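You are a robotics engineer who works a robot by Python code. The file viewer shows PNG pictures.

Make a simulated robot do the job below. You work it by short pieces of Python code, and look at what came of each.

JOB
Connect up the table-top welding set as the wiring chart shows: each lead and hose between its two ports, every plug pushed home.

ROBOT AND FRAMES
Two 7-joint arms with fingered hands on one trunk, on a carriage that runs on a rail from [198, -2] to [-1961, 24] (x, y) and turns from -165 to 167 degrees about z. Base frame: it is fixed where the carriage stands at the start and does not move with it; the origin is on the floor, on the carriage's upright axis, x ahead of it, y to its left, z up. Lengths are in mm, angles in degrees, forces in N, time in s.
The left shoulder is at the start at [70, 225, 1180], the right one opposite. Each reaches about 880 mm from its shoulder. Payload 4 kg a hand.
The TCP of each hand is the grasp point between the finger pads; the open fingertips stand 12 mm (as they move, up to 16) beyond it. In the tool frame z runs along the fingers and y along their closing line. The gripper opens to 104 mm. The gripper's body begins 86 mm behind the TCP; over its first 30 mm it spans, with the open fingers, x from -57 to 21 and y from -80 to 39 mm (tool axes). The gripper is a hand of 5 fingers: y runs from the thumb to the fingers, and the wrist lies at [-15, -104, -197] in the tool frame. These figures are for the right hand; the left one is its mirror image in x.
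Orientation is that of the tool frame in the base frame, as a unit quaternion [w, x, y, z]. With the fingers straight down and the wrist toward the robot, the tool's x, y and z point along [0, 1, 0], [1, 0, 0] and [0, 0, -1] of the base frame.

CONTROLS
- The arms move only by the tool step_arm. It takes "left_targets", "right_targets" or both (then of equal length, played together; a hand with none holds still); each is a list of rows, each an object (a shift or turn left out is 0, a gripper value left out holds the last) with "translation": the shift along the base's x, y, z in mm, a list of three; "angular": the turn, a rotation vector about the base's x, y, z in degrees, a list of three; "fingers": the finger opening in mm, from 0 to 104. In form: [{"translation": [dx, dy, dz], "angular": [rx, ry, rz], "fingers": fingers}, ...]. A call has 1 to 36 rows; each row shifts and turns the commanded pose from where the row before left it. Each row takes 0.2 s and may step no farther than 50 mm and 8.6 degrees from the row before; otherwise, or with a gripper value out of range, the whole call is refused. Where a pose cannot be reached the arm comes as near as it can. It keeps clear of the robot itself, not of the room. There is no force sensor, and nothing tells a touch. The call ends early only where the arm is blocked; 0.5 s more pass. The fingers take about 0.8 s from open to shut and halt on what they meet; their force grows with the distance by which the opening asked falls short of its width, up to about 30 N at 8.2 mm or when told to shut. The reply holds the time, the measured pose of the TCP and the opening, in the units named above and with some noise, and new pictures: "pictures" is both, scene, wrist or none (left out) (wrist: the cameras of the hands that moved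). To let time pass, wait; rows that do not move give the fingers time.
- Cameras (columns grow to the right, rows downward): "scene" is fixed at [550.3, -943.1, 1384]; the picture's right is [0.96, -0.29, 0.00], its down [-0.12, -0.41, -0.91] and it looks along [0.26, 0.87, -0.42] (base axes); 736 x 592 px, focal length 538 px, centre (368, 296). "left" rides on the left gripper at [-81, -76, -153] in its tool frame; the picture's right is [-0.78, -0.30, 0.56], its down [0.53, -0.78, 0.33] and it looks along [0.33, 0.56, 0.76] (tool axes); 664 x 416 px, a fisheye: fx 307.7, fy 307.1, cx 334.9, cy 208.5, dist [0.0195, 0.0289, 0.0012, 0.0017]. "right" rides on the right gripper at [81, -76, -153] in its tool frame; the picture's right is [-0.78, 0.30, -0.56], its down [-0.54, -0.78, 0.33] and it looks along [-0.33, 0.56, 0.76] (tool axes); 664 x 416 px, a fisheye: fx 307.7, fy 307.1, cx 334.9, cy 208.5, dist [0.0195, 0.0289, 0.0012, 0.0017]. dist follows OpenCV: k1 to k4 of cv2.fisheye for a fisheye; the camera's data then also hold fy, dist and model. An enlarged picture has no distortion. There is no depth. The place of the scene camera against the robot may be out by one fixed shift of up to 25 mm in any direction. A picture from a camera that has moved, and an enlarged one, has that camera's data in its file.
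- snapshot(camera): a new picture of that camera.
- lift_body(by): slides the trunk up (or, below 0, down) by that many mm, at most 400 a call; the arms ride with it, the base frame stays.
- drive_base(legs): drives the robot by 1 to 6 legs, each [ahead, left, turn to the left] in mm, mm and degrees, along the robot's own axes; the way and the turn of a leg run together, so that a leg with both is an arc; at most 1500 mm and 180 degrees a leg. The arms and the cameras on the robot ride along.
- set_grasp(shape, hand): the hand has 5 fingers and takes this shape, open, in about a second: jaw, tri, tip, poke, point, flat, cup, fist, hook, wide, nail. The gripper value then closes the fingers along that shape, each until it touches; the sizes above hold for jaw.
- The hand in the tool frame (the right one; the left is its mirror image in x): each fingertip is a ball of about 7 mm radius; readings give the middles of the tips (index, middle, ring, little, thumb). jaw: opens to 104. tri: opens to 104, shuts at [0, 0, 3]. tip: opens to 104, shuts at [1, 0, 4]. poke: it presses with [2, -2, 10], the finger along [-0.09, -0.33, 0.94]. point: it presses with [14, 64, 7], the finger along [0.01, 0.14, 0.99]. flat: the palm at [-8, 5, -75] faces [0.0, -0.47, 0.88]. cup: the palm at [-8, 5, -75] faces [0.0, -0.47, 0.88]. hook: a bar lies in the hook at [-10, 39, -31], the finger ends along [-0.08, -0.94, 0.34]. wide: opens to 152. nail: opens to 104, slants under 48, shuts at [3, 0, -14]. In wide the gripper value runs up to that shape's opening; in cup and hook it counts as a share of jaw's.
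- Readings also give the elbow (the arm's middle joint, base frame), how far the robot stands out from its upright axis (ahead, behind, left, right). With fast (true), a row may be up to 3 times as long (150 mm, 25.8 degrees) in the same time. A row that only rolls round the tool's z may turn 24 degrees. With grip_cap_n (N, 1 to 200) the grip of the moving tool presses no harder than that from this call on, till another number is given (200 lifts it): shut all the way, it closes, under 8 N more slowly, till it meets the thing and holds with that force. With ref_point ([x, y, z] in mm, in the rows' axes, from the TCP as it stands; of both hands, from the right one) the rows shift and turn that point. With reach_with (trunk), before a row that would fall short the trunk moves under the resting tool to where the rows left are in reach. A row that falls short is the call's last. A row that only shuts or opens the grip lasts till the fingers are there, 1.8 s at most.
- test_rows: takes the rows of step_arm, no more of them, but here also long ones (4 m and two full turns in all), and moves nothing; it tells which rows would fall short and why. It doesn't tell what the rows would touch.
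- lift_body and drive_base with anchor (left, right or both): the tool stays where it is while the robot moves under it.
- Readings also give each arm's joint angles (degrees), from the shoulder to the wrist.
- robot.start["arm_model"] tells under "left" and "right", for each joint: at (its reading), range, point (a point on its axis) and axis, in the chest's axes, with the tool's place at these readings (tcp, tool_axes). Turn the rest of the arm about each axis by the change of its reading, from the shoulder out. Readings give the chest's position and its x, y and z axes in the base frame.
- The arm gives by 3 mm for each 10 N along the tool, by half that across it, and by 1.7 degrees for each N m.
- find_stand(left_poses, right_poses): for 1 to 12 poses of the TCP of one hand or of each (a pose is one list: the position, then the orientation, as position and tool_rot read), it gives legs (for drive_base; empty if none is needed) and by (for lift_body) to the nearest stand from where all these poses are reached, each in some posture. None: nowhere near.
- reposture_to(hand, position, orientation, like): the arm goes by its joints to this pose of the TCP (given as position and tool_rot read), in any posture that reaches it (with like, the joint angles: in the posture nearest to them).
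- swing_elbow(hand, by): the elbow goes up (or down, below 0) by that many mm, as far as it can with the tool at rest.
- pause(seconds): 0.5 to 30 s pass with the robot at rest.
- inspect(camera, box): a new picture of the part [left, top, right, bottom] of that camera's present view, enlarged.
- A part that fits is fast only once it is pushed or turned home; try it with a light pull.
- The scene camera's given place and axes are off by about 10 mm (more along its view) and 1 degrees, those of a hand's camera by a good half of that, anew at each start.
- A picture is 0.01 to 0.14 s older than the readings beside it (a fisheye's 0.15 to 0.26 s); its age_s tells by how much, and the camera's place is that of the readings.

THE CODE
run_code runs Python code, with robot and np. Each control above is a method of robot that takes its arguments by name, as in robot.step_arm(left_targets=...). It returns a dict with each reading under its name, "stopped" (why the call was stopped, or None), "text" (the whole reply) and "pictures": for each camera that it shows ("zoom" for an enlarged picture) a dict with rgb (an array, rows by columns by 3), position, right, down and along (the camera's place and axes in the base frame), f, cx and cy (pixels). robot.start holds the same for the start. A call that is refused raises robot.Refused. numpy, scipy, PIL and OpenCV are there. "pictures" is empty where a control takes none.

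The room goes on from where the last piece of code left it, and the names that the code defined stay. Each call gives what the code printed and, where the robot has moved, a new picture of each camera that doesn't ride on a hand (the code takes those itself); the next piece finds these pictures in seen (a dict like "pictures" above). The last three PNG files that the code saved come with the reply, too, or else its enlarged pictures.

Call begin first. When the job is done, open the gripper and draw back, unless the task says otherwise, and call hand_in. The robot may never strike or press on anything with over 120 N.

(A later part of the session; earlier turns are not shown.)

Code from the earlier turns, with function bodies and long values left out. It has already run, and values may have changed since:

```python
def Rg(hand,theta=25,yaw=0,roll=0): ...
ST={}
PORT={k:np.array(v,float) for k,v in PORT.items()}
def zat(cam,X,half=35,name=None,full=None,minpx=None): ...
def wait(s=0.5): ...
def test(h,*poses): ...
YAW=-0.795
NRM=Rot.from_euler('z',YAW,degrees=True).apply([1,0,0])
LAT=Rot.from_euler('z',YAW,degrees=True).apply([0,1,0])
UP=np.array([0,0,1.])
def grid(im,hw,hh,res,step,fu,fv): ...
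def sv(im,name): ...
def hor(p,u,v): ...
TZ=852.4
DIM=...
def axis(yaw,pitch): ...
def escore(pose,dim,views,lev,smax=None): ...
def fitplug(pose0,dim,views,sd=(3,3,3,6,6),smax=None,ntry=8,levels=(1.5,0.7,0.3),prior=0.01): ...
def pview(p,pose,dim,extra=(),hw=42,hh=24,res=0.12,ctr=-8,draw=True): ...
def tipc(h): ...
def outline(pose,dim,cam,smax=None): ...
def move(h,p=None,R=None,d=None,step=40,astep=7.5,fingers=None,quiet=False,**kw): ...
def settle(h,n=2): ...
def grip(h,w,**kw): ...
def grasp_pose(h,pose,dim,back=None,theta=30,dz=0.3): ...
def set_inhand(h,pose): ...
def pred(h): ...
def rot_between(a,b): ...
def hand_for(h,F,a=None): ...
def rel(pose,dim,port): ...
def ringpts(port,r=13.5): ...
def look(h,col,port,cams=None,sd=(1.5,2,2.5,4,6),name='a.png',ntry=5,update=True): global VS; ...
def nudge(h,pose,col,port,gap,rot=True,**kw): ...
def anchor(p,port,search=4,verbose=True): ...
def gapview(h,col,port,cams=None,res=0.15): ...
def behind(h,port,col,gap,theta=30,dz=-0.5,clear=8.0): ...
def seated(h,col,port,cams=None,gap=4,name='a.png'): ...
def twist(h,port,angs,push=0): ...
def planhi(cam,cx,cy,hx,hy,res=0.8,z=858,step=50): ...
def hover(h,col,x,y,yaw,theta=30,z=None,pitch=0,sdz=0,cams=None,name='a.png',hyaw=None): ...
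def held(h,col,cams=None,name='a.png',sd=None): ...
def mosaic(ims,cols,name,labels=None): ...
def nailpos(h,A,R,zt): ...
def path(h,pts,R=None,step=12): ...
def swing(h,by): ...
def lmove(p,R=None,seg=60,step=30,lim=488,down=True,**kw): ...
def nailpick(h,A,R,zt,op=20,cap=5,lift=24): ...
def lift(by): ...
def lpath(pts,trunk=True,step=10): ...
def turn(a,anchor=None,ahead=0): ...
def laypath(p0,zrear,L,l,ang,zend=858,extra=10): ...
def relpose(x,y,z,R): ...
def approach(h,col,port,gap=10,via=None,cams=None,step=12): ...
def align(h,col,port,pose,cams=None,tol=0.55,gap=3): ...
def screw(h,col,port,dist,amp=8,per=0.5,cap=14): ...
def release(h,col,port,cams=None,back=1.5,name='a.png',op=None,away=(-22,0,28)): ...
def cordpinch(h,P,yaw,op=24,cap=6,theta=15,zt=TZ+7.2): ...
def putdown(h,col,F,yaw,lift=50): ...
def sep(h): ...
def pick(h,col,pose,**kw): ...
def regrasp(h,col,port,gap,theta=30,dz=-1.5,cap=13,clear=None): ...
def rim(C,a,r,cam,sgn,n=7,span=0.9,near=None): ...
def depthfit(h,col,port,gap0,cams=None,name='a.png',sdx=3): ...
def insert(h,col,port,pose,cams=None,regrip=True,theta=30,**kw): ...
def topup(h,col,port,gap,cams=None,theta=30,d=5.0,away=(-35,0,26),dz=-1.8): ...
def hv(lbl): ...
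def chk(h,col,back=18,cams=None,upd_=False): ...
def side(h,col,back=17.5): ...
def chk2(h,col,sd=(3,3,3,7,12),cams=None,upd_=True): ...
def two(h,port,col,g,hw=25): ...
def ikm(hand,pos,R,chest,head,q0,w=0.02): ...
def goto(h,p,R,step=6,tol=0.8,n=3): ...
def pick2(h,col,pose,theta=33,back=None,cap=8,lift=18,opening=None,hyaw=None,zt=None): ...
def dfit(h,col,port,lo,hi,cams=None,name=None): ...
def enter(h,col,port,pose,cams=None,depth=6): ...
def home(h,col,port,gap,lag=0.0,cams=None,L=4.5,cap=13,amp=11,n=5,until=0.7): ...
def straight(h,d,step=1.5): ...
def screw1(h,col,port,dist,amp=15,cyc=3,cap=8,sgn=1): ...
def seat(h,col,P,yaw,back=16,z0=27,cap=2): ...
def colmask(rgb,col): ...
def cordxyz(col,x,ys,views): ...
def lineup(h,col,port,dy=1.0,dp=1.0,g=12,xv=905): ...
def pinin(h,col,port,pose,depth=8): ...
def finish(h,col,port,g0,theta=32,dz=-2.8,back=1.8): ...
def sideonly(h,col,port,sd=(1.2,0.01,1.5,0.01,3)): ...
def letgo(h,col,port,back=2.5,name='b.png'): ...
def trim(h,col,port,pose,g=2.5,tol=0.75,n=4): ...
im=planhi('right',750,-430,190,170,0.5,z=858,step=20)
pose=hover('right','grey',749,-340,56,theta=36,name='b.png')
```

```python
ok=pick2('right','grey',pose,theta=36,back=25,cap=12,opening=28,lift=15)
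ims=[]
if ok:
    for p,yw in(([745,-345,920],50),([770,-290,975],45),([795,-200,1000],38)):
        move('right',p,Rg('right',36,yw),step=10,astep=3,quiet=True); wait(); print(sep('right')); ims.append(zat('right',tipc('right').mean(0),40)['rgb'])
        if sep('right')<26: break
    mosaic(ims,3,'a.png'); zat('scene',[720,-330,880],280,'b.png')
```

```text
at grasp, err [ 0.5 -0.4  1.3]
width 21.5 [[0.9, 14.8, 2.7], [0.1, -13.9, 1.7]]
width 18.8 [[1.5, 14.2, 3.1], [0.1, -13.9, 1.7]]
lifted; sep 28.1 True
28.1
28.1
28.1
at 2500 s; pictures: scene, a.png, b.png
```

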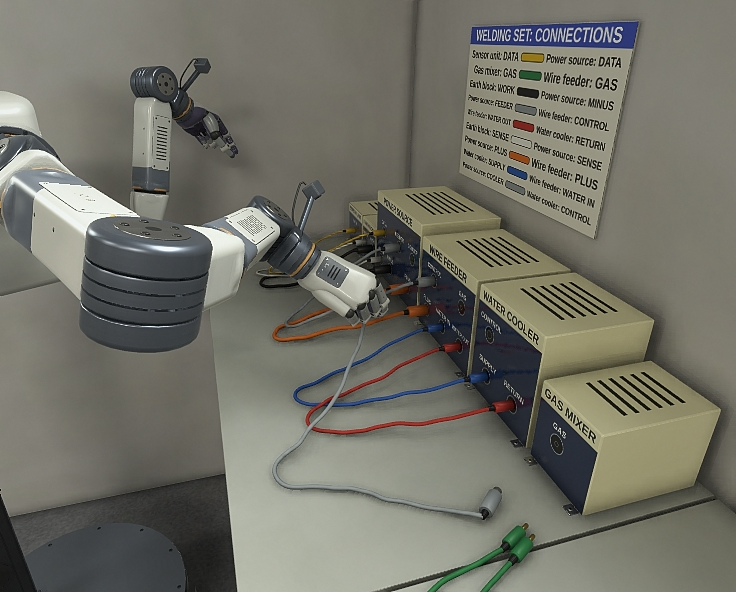

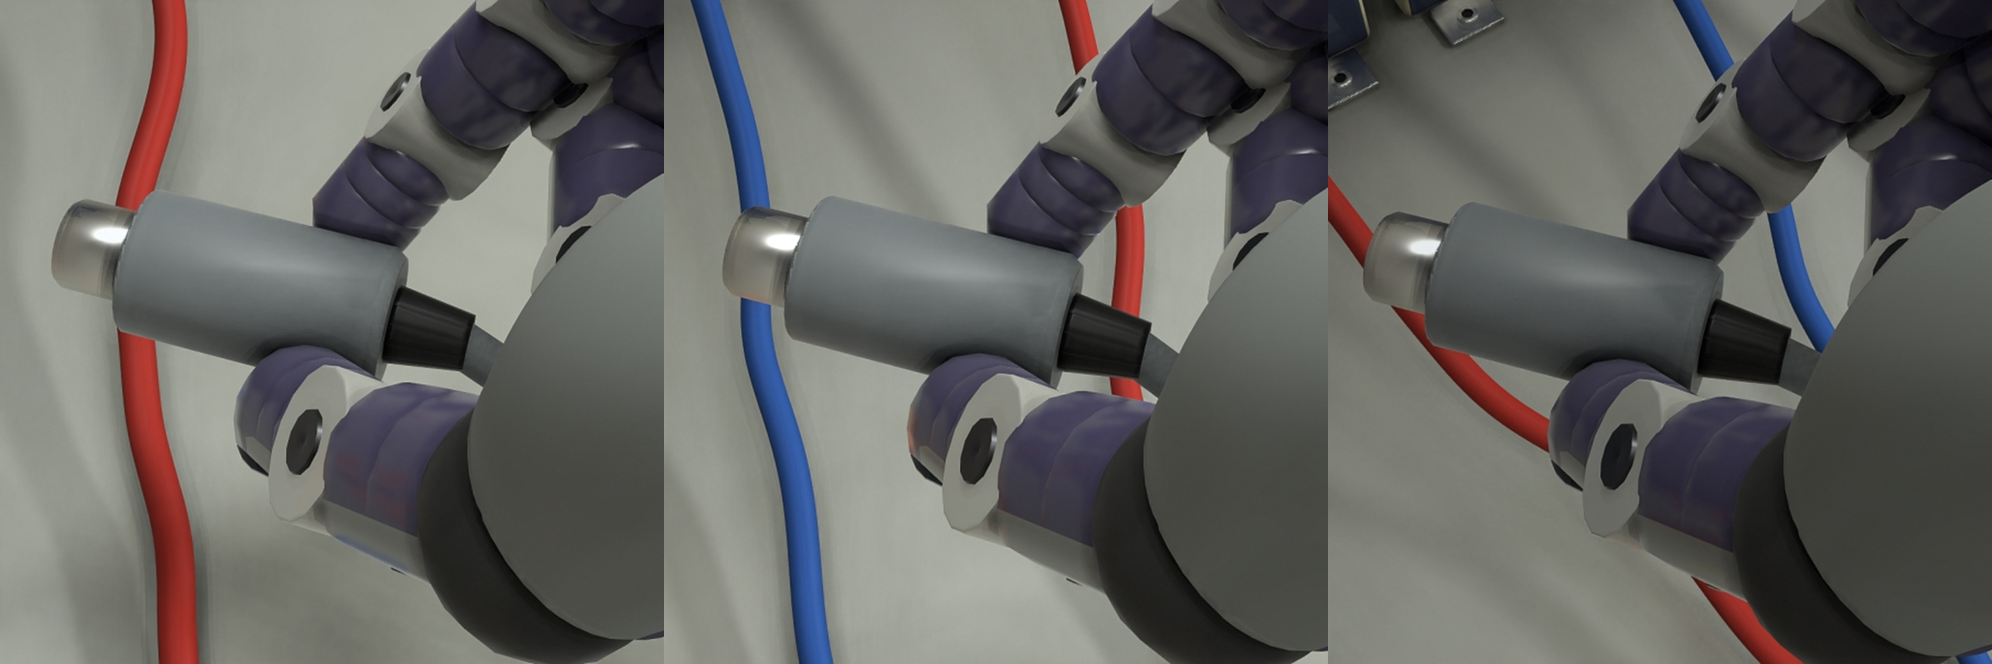

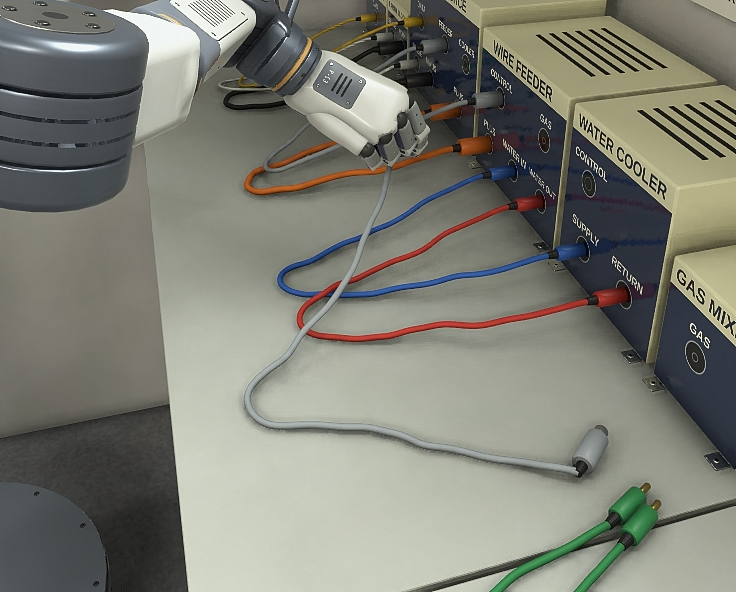

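```python
ims=[]
for p,yw in(([815,-110,1010],30),([840,-20,1010],20),([870,53,990],5)):
    move('right',p,Rg('right',36,yw),step=10,astep=3,quiet=True); wait(); print(sep('right')); ims.append(zat('right',tipc('right').mean(0),40)['rgb'])
    if sep('right')<26: break
zat('scene',[740,-230,890],300,'b.png')
c=pred('right'); c[4]+=3; set_inhand('right',c)
ims=chk2('right','grey',sd=(2,2,2.5,5,8)); mosaic(ims,2,'a.png')
```

```text
28.1
28.1
28.1
fit [899.9  53.4 989.1   7.1   1.2] moved in hand [ 4.2  0.9 -1.7  2.3 -2.3] sep 28.1 0.75
at 2509 s; pictures: scene, b.png, a.png
```

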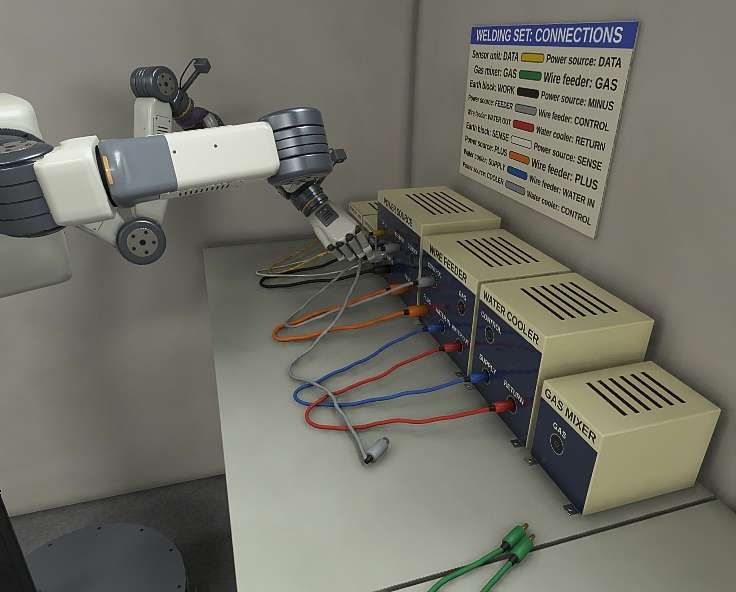

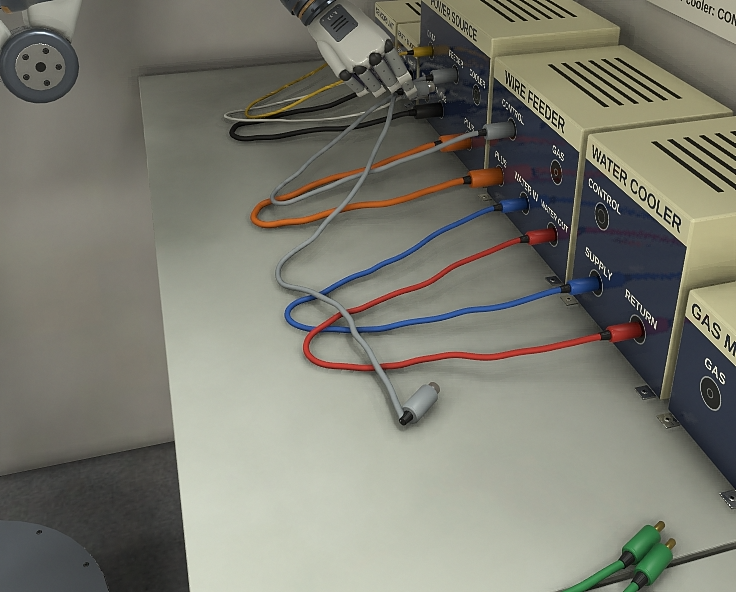

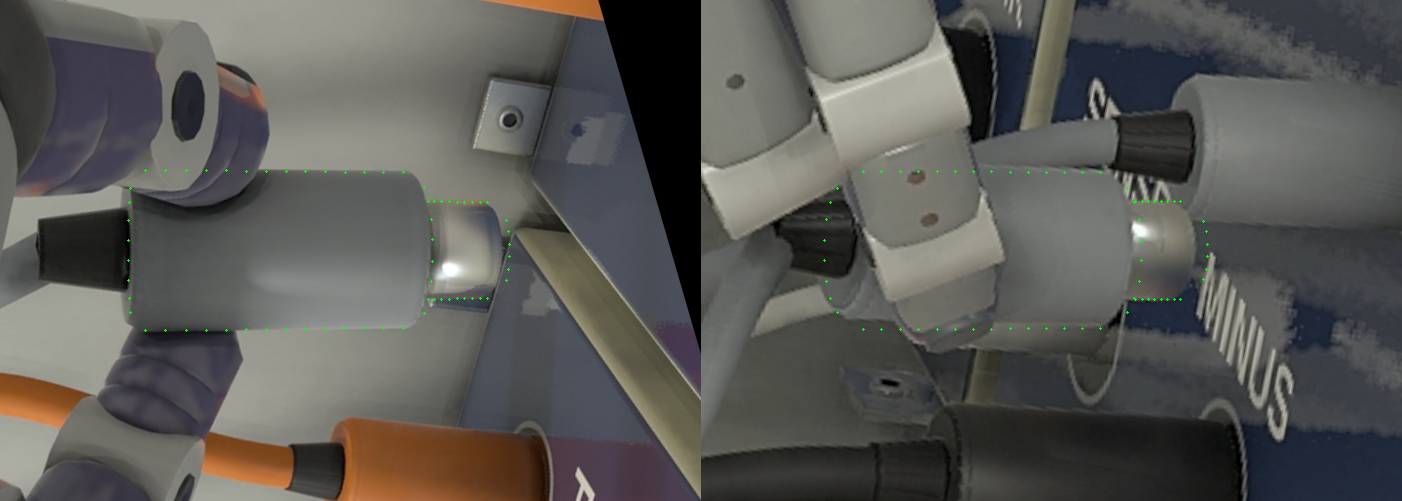

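```python
c=pred('right'); c[0]-=1.2; set_inhand('right',c)
a=axis(YAW,1); p,R=hand_for('right',PORT['ps_cooler']-NRM*7-a*10.3,a); move('right',p-[20,0,-3],R,step=7,astep=2,quiet=True); move('right',p,R,step=6,quiet=True); settle('right',2); print(sep('right'))
pose=look('right','grey','ps_cooler',sd=(2,2,2.5,4,5),ntry=10)
pose,ok=trim('right','grey','ps_cooler',pose); print(ok)
```

```text
28.1
ring right [ 1.  -0.6] 0.93; ring scene [-0.2 -0.1] 0.88; pred [-5.8  1.1  0.3 -0.   0.9] seen [gap,left,up,yaw,pitch] [-7.6 -0.1  0.1 -0.3 -0.7] score 0.87
True
at 2513 s; pictures: scene, a.png
```

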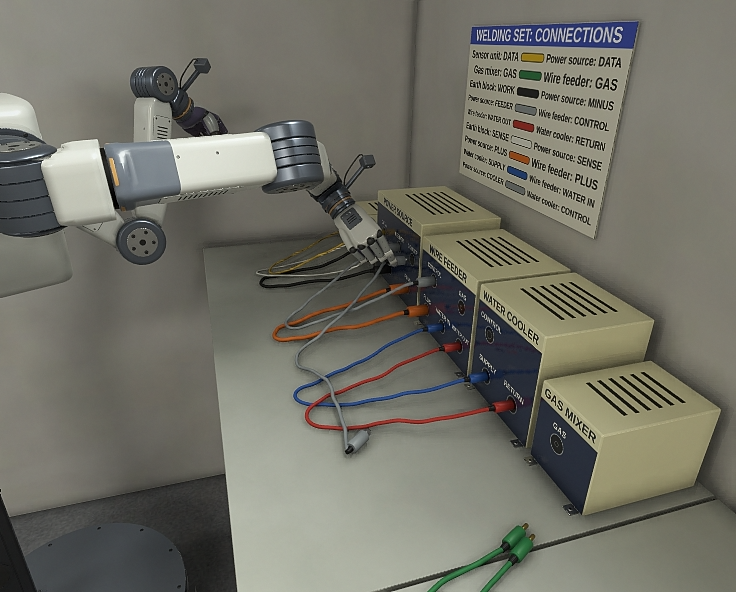

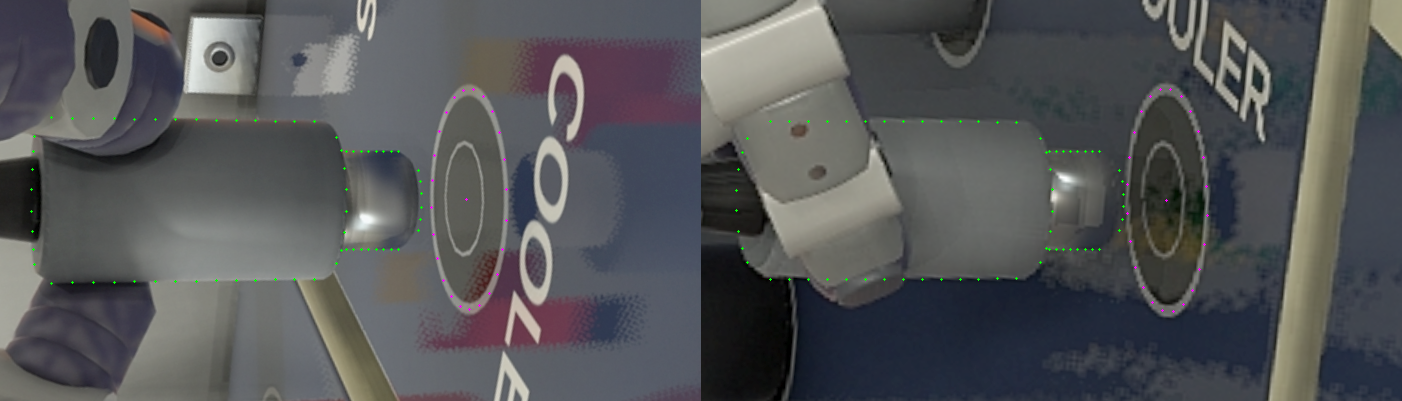

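```python
def greyin(h,port,pose):
    r=rel(pose,DIM['grey'],port)
    if -r[0]>4:
        straight(h,NRM*(-r[0]-2.5)-(LAT*r[1]+UP*r[2])*0.8,2); pose=look(h,'grey',port,sd=(1.2,1.2,1.2,2,3),ntry=5)
    pose,ok=trim(h,'grey',port,pose)
    if not ok or sep(h)<25: print('not lined up'); return None
    r=rel(pose,DIM['grey'],port); straight(h,NRM*(-r[0]+3.5),1.2)
    screw(h,'grey',port,3.5,per=3.5/16+1e-6,amp=7,cap=12); print(sep(h))
    g,im=dfit(h,'grey',port,2,11,name='b.png')
    for k in range(3):
        if sep(h)<24 or g>8 or g<0.3: break
        d=min(3.8,g+0.8); screw(h,'grey',port,d,per=d/16+1e-6,amp=10,cap=12); print(sep(h))
        g,im=dfit(h,'grey',port,g-d-2.5,g+1,name='b.png')
    return g
g=greyin('right','ps_cooler',pose)
```

```text
moved [ 5.2 -0.2 -1.4] sep 28.1
ring right [0.5 0.8] 0.74; ring scene [-0.2 -0. ] 0.73; pred [-2.3 -0.3 -1.3 -0.3 -0.7] seen [gap,left,up,yaw,pitch] [-1.6 -0.6  0.2 -0.5 -0.5] score 0.86
moved [ 3.5 -0.8  1. ] sep 28.1
screw 3.5 hand moved [ 3.6 -0.1  0.3] w 18.2
28.1
ps_cooler gap 5.7 yaw 0.0 pitch -1.5 score 3.2
screw 3.8 hand moved [ 1.4  1.7 -0.7] w 18.0
28.9
ps_cooler gap 4.2 yaw 0.0 pitch -1.0 score 3.2
screw 3.8 hand moved [ 4.7 -0.5  0.7] w 18.3
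28.6
ps_cooler gap 1.3 yaw 0.0 pitch -1.5 score 3.3
screw 2.0999999999999996 hand moved [ 1.2 -1.   1.2] w 18.3
28.6
ps_cooler gap -0.0 yaw 0.0 pitch 0.5 score 3.0
at 2536 s; pictures: scene, a.png, b.png
```

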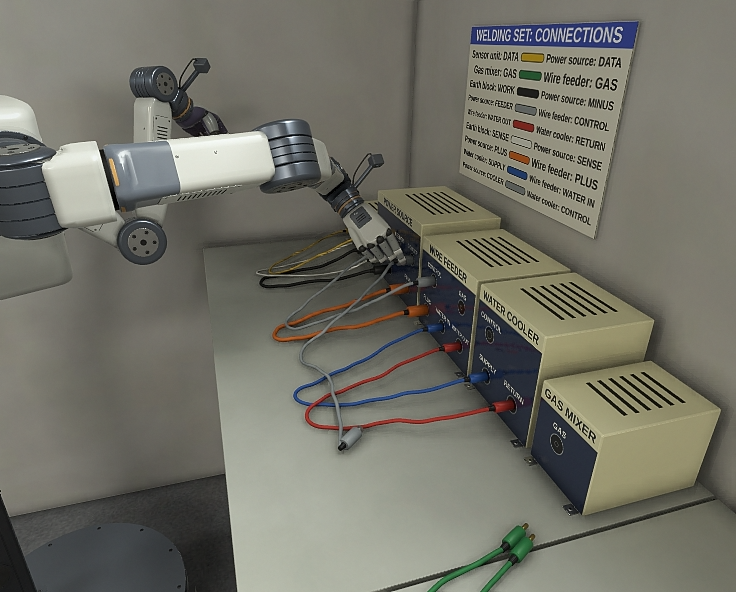

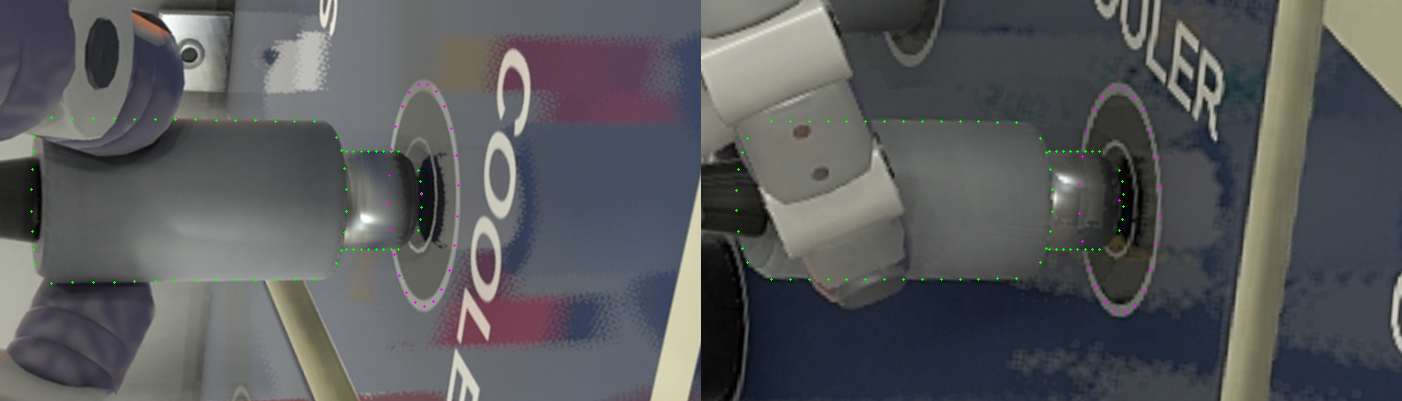

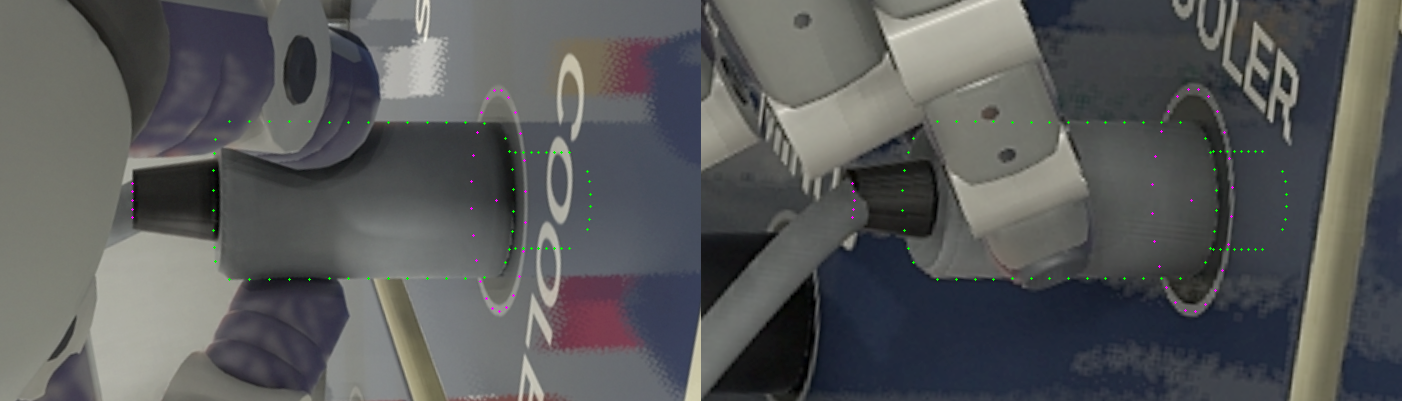

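```python
screw('right','grey','ps_cooler',0.8,per=0.8/16+1e-6,amp=10,cap=12)
gap=letgo('right','grey','ps_cooler',back=3.5,name='a.png')
def top2(h,col,port,d=5.0,theta=32,dz=-2.6,name='b.png'):
    dim=DIM[col]; pb,R=behind(h,port,col,0,theta=theta,clear=-0.3*dim[1]); move(h,pb+[-20,0,40],R,step=15,fingers=2*dim[0]+12,quiet=True); move(h,pb+[0,0,22],R,step=12,quiet=True)
    regrasp(h,col,port,0,theta=theta,dz=dz,clear=0.3*dim[1]); screw(h,col,port,d,per=d/24+1e-6,amp=11,cap=13); print(sep(h))
    return letgo(h,col,port,back=3,name=name)
gap=top2('right','grey','ps_feeder')
```

```text
screw 0.8 hand moved [0.7 0.  0.7] w 17.7
moved [-1.6 -0.9 -0.4] sep 25.9
width 33.9 [[0.0, 22.9, 4.9], [-0.3, -24.6, 2.8]]
ps_cooler gap 0.7 yaw -1.0 pitch 4.0 score 3.5
width 29.6 [[-0.2, 21.3, 3.5], [-0.4, -22.6, 3.0]]
regrasp err [-1.4  0.1  0.6]
width 12.7 [[2.2, 13.3, 4.5], [0.8, -14.6, 2.9]]
screw 5.0 hand moved [ 2.6 -0.7  2.3] w 11.9
27.0
moved [-0.3 -0.1  0.6] sep 27.0
width 32.7 [[-0.3, 24.3, 4.3], [-0.5, -24.8, 2.3]]
ps_feeder gap 0.4 yaw -0.5 pitch 1.5 score 3.5
at 2573 s; pictures: scene, a.png, b.png
```

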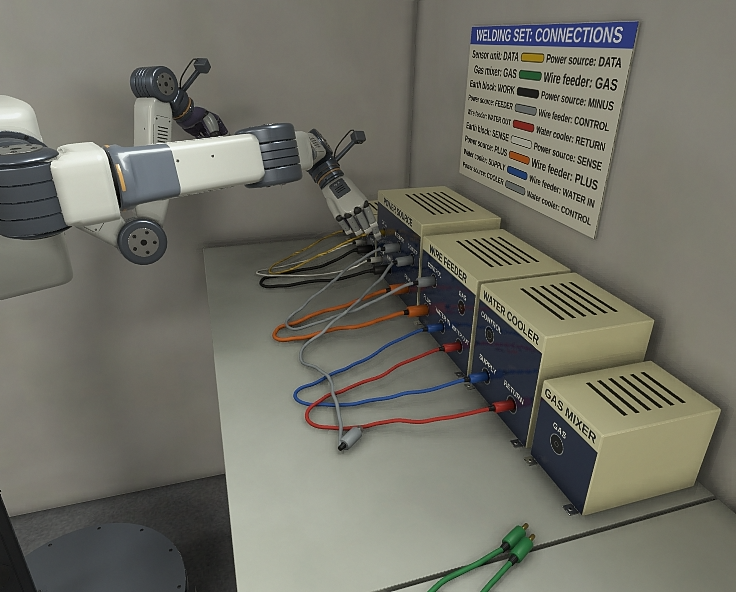

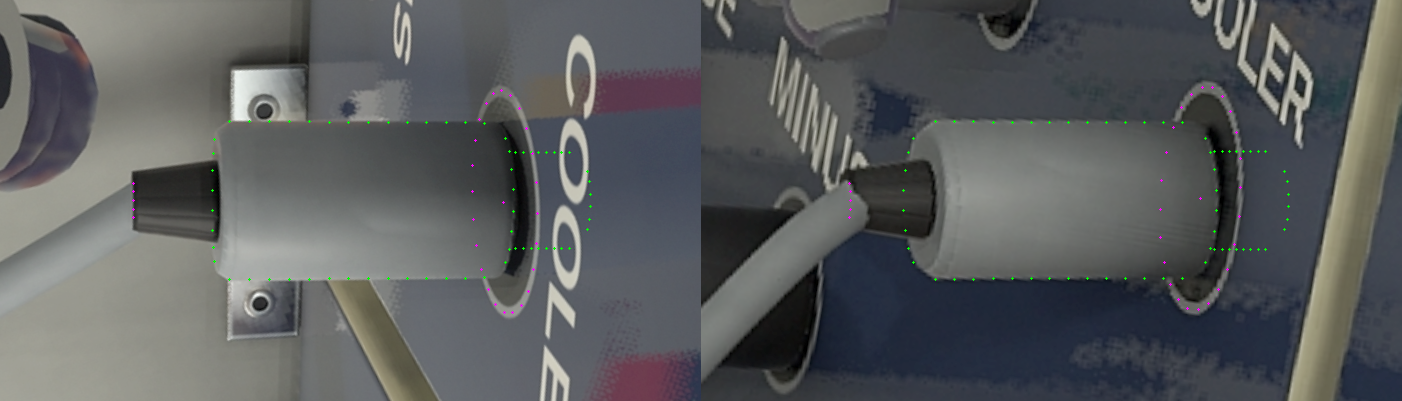

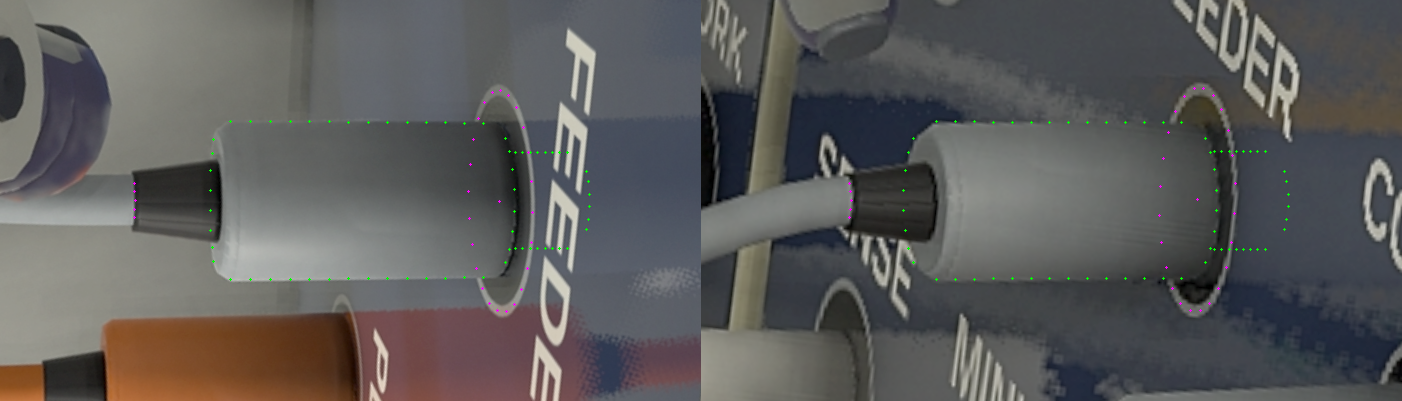

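```python
move('right',PORT['ps_cooler']+[-62,10,45],Rg('right',30,YAW),step=15,quiet=True); settle('right')
ims=[]
for k in range(2):
    g,im=dfit('right','grey','ps_cooler',-0.6,4); ims+=im
    g,im=dfit('right','grey','wf_ctrl',-0.6,4,cams=['scene'])
    if k==0: wait(15)
mosaic(ims,2,'a.png'); zat('scene',[760,-150,900],280,'b.png');
```

```text
ps_cooler gap 0.5 yaw -1.0 pitch 4.0 score 3.5
wf_ctrl gap 1.5 yaw 3.5 pitch -1.5 score 1.0
ps_cooler gap 0.5 yaw -1.0 pitch 4.0 score 3.6
wf_ctrl gap 1.2 yaw 3.0 pitch -1.0 score 1.1
at 2591 s; pictures: scene, a.png, b.png
```

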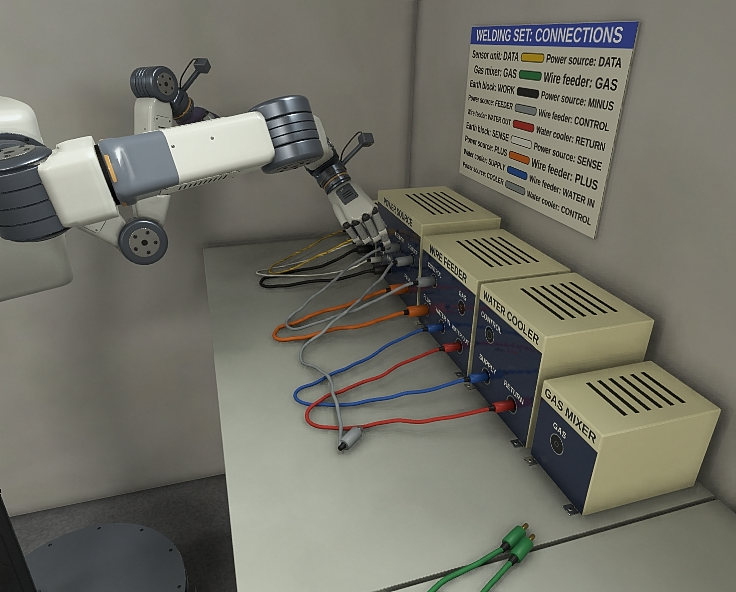

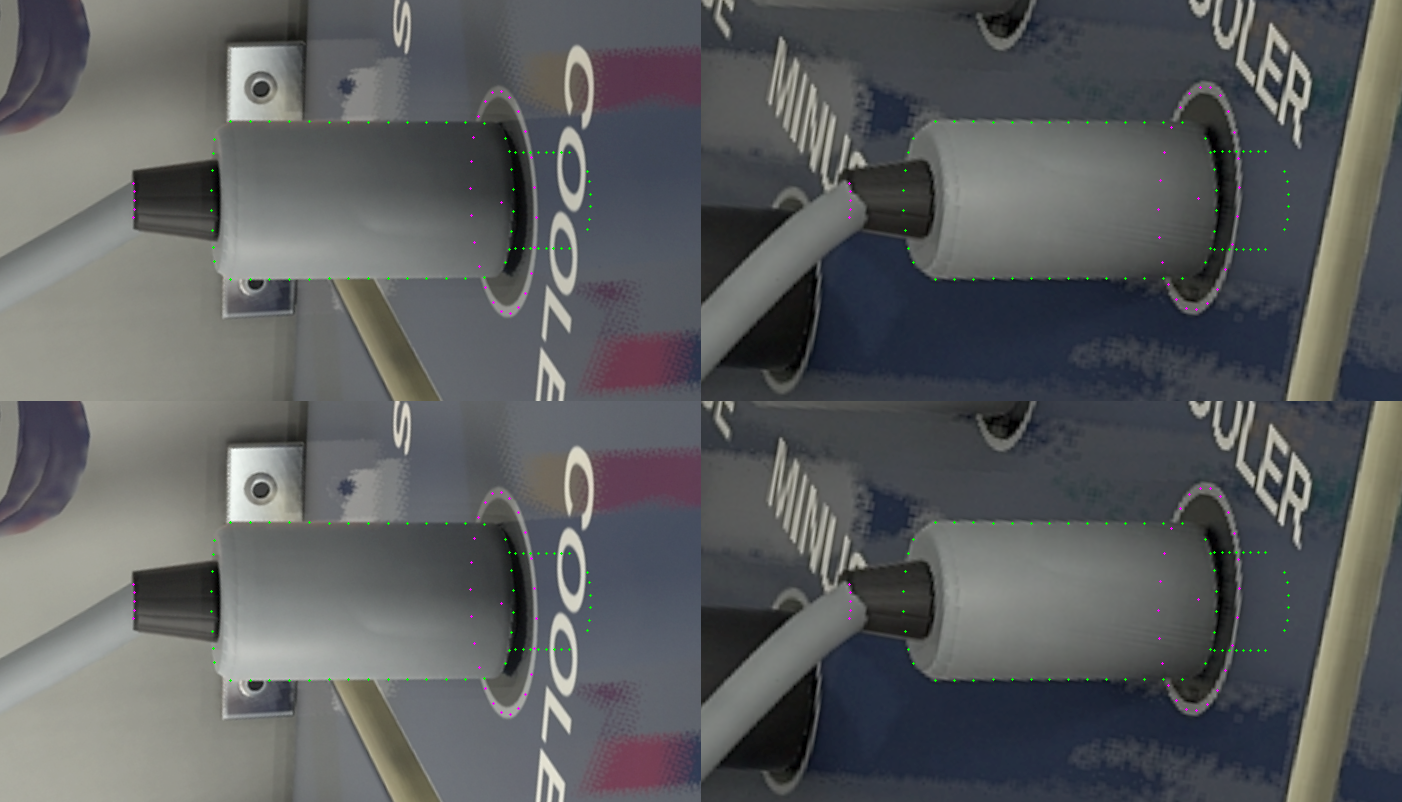

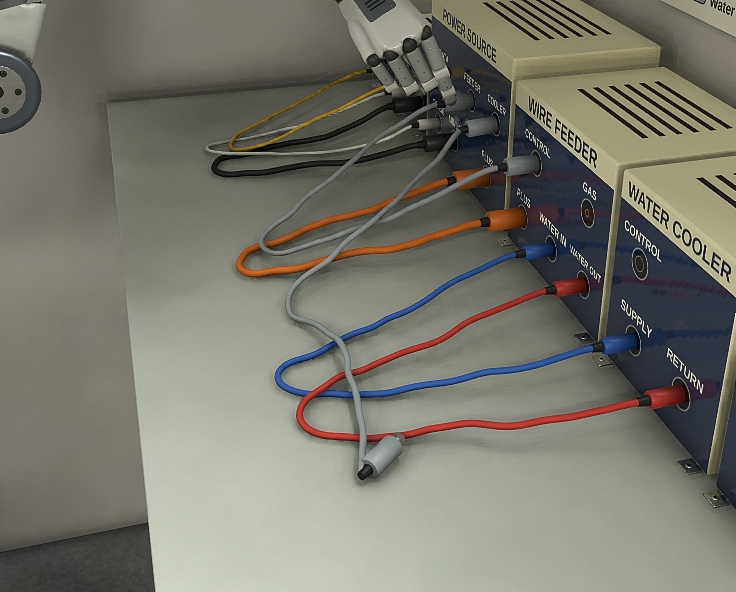

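```python
zs=zat('scene',[715,-345,862],50); ps,sc=fitplug(np.array([728,-335,TZ+9.4,35,0.]),DIM['grey'],[zs],sd=(10,10,0,12,0),ntry=20,levels=(3,1.5,0.7,0.3)); print(ps,sc)
move('right',[850,30,1060],step=25,quiet=True); move('right',[790,-200,1050],Rg('right',30,15),step=35,quiet=True); move('right',[690,-350,960],Rg('right',30,35),step=30); wait()
im=planhi('right',720,-335,70,70,0.22,z=859,step=10); sv(im,'b.png')
pose=hover('right','grey',ps[0],ps[1],ps[3],theta=36,cams=['right']); print(ST['right_joint angles'])
```

```text
[ 726.9 -317.7  861.8   48.5    0. ] 0.7062639792069333
right at [ 688.2 -348.8  961.2] err [-1.8  1.2  1.2] [-0.3  0.3 -0.4] w 32.2  
grey [ 729.7 -315.5  861.8   48.2    0. ] score 0.54
[98.3, 135.3, -125.1, 130.8, -156.3, 34.1, -72.8]
at 2598 s; pictures: scene, b.png, a.png
```

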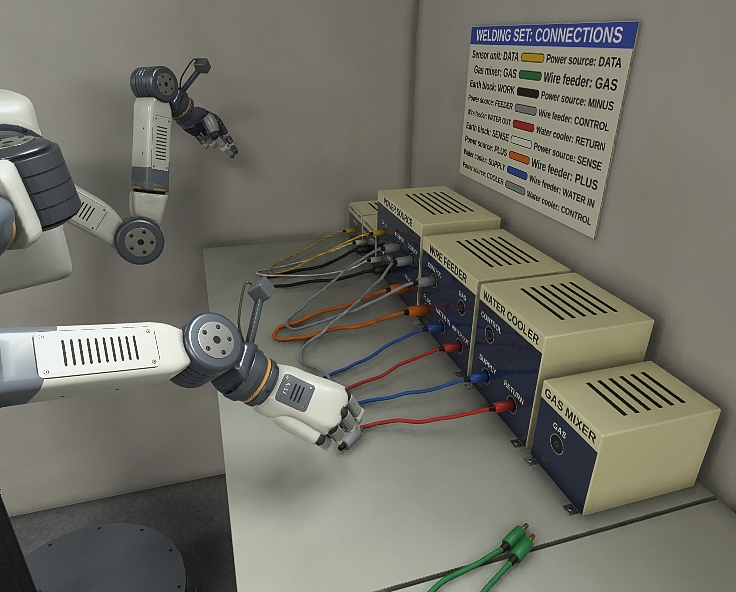

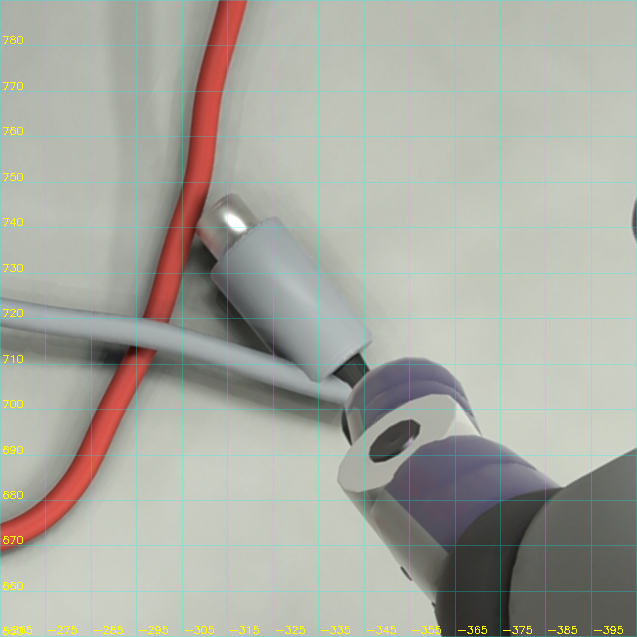

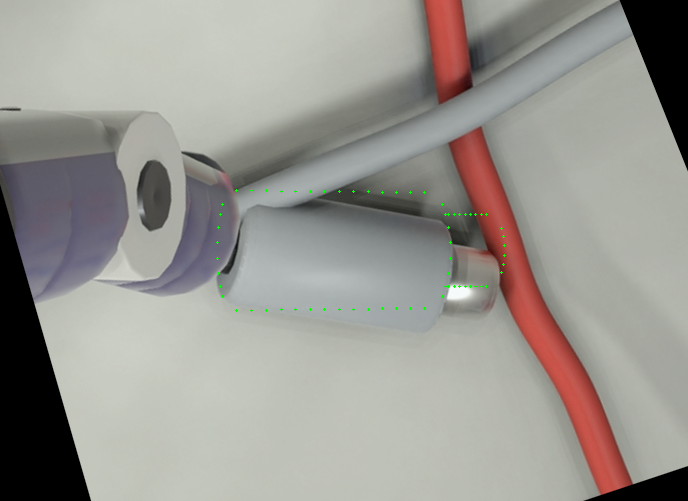

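```python
import inspect as _i
r=robot.snapshot(camera='right')
from PIL import Image
Image.fromarray(r['pictures']['right']['rgb']).resize((1328,832)).save('a.png')
r=robot.snapshot(camera='scene')
Image.fromarray(r['pictures']['scene']['rgb']).resize((1472,1184)).save('b.png')
```

```text
at 2598 s; pictures: a.png, b.png
```

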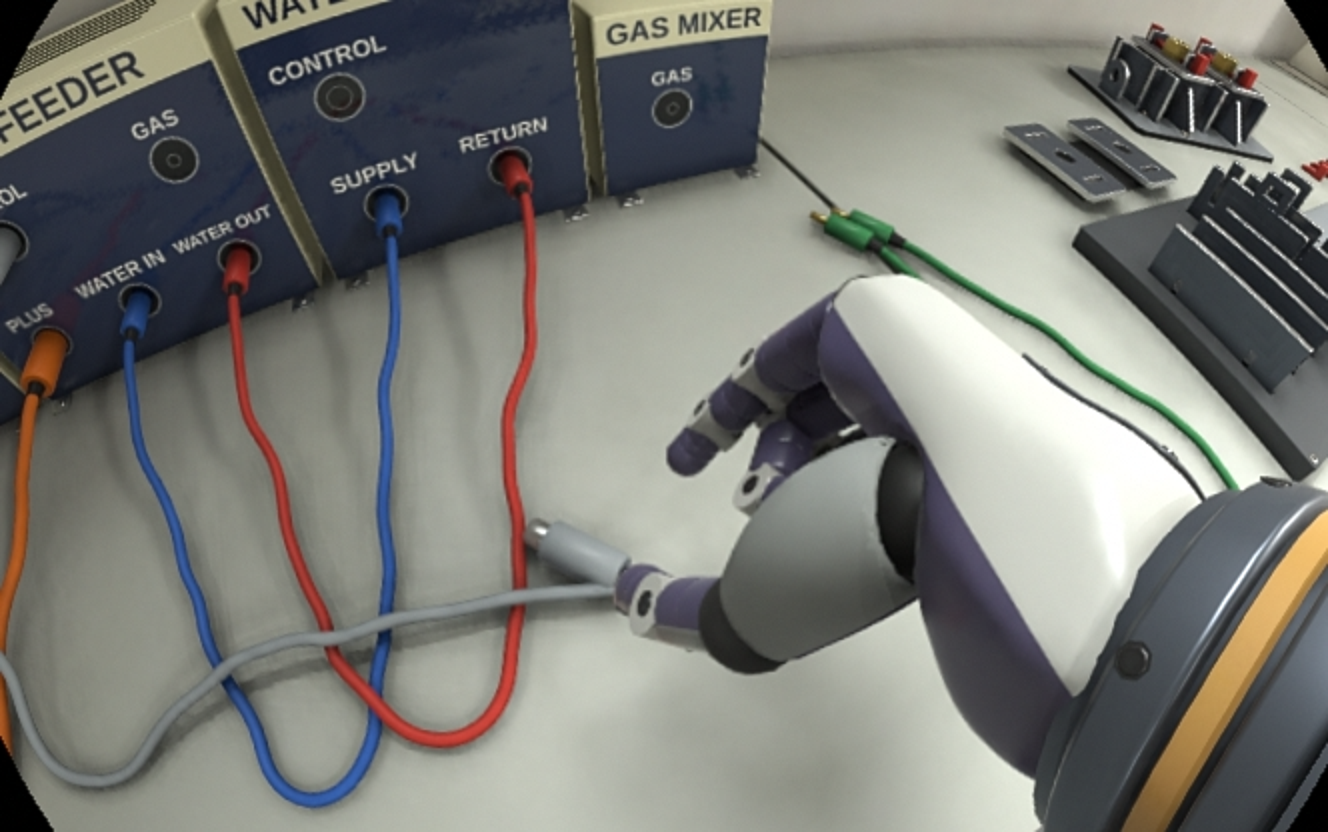

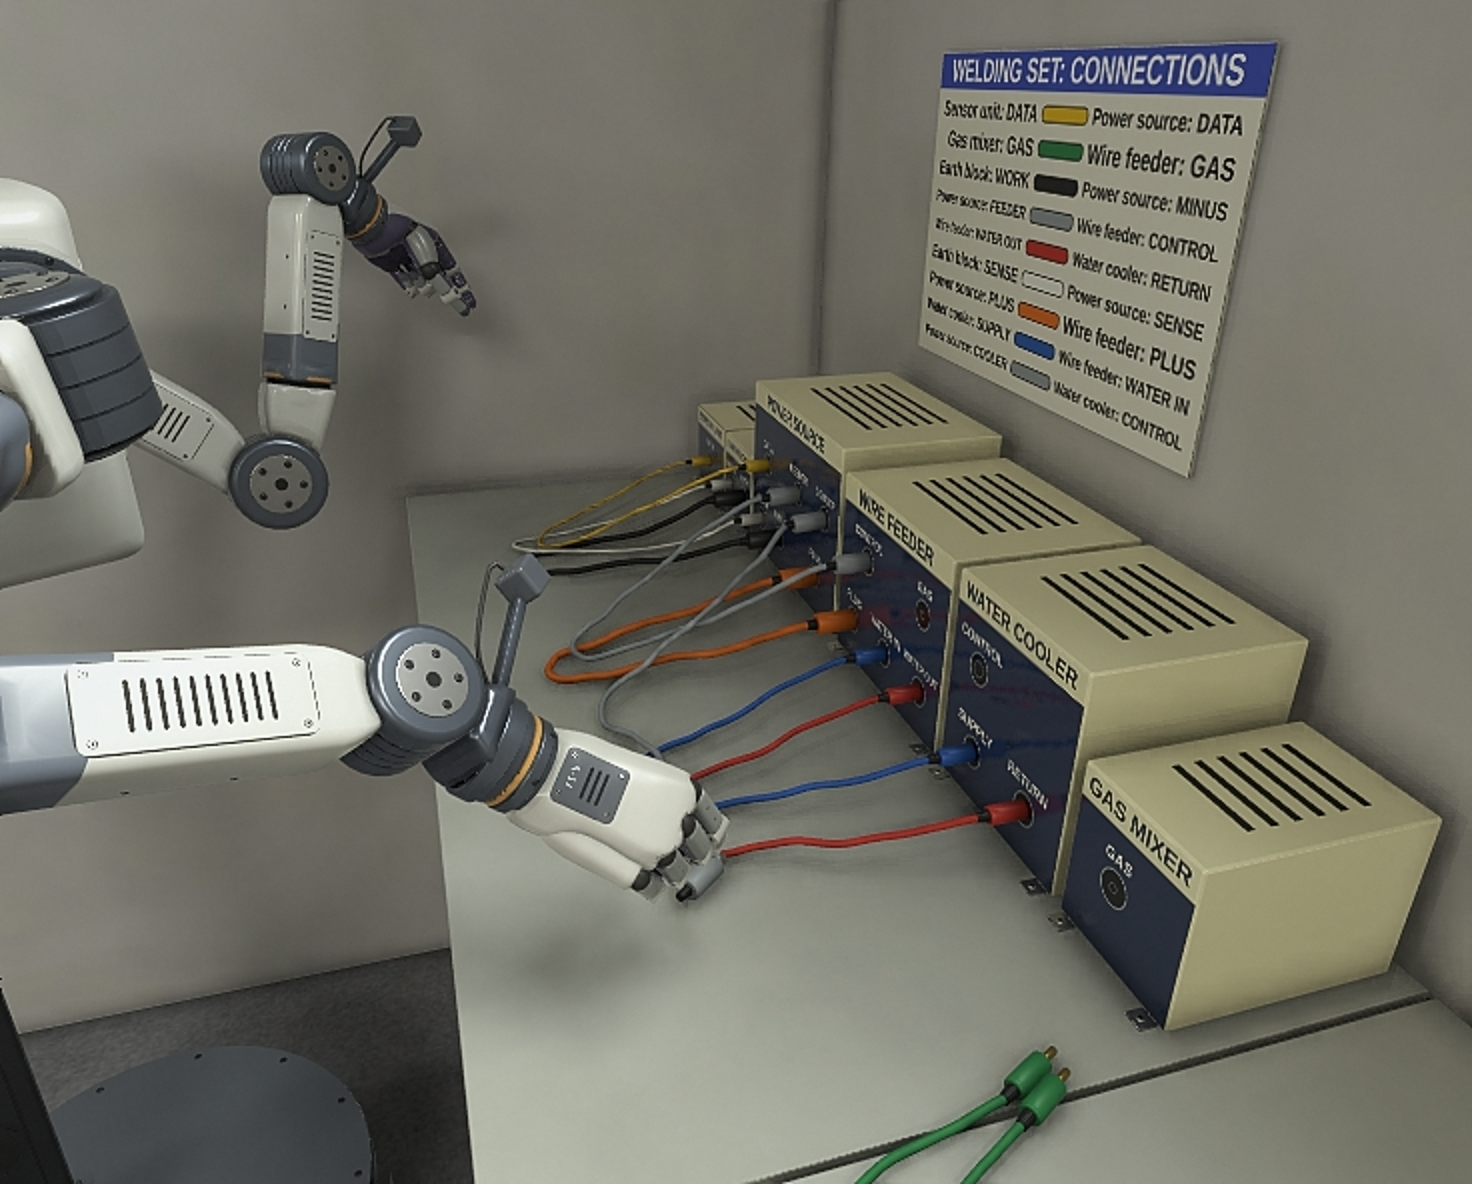

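```python
pose=hover('right','grey',735,-318,40,theta=30,name='a.png')
```

```text
grey [ 733.8 -317.6  861.8   38.5    0. ] score 0.83
at 2600 s; pictures: scene, a.png
```

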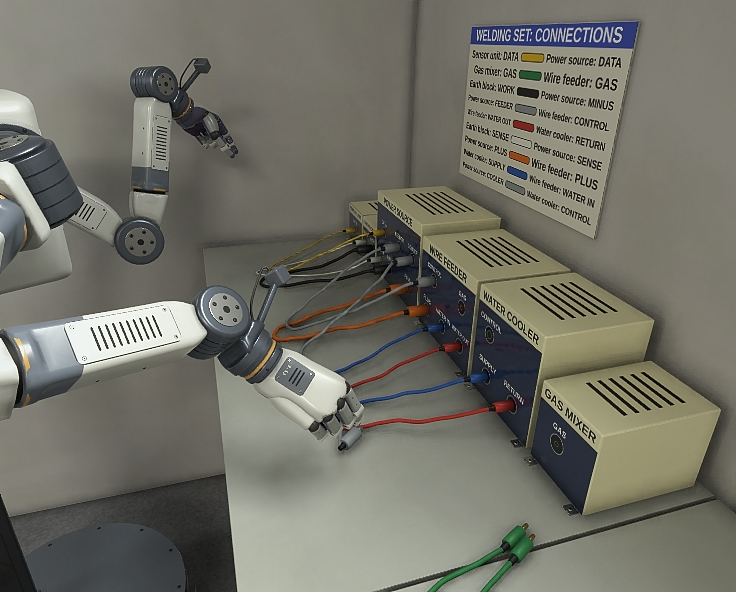

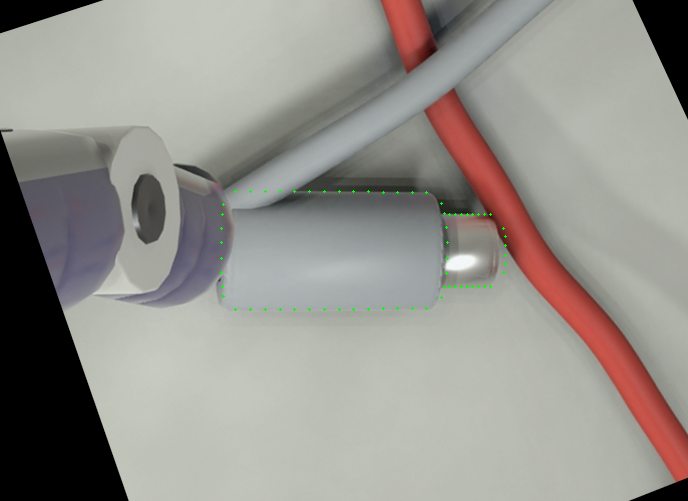

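```python
h='right'; a=axis(pose[3],0); l=np.array([-a[1],a[0],0])
G=np.array(pose[:3])-a*9-l*8.5; G[2]=TZ+6.4
R=Rg(h,33,pose[3]-12); pg=G-R.apply([0,0,3.2])
move(h,pg+[0,0,25],R,fingers=30,quiet=True); settle(h); goto(h,pg+[0,0,14],R,step=8)
v=zat(h,pose[:3]-a*10,50); im1=pview(v,pose,DIM['grey'],hw=55,hh=40,res=0.16,ctr=-15)
move(h,d=[0,0,-14],step=3,quiet=True); print(settle(h,3)[0]-pg)
v=zat(h,pose[:3]-a*10,50); im2=pview(v,pose,DIM['grey'],hw=55,hh=40,res=0.16,ctr=-15)
mosaic([im1,im2],2,'a.png')
```

```text
['right hand out of reach, approached as far as the arm can: row 2 (row 2: joint 2, 5 at its end (1 is at the shoulder); short by 28.0 mm and 7.0 degrees)']
right at [ 714.8 -341.6  905.6] err [-15.7 -11.   19.1] [-0.4  1.6  7.3] w 31.2 BAD [134.9, 146.6, -139.9, 133.3, -163.8, 68.3, -85.5]
['right hand out of reach, approached as far as the arm can: row 1 (row 1: joint 2, 5 at its end (1 is at the shoulder); short by 6.0 mm and 1.0 degrees)']
right at [ 715.9 -340.   906.1] err [-14.6  -9.4  30.6] [-0.3  1.9  6.6] w 31.2 BAD [135.2, 146.3, -140.1, 133.3, -163.8, 69.1, -85.0]
['right hand out of reach, approached as far as the arm can: row 1 (row 1: joint 2, 5 at its end (1 is at the shoulder); short by 25.0 mm and 1.0 degrees)']
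right at [ 720.5 -340.4  897.9] err [-10.   -9.8  22.4] [ 0.4 -0.2  0.4] w 31.2 BAD [136.5, 146.6, -141.4, 131.6, -164.1, 67.7, -85.8]
['right hand out of reach, approached as far as the arm can: row 1 (row 1: joint 2, 5 at its end (1 is at the shoulder); short by 19.0 mm and 1.0 degrees)']
right at [ 723.8 -336.9  890. ] err [-6.7 -6.3 14.5] [ 0.6  0.2 -0.1] w 31.2 BAD [137.6, 146.6, -142.4, 130.4, -164.1, 67.4, -85.9]
['right hand out of reach, approached as far as the arm can: row 1 (row 1: joint 2, 5 at its end (1 is at the shoulder); short by 10.0 mm and 1.0 degrees)']
right at [ 728.4 -334.4  882.6] err [-2.1 -3.8  7.1] [0.1 0.4 0.6] w 31.2 BAD [138.8, 146.7, -143.4, 129.2, -164.0, 67.0, -86.8]
[-2.  -4.2  9.1]
at 2612 s; pictures: scene, a.png
```

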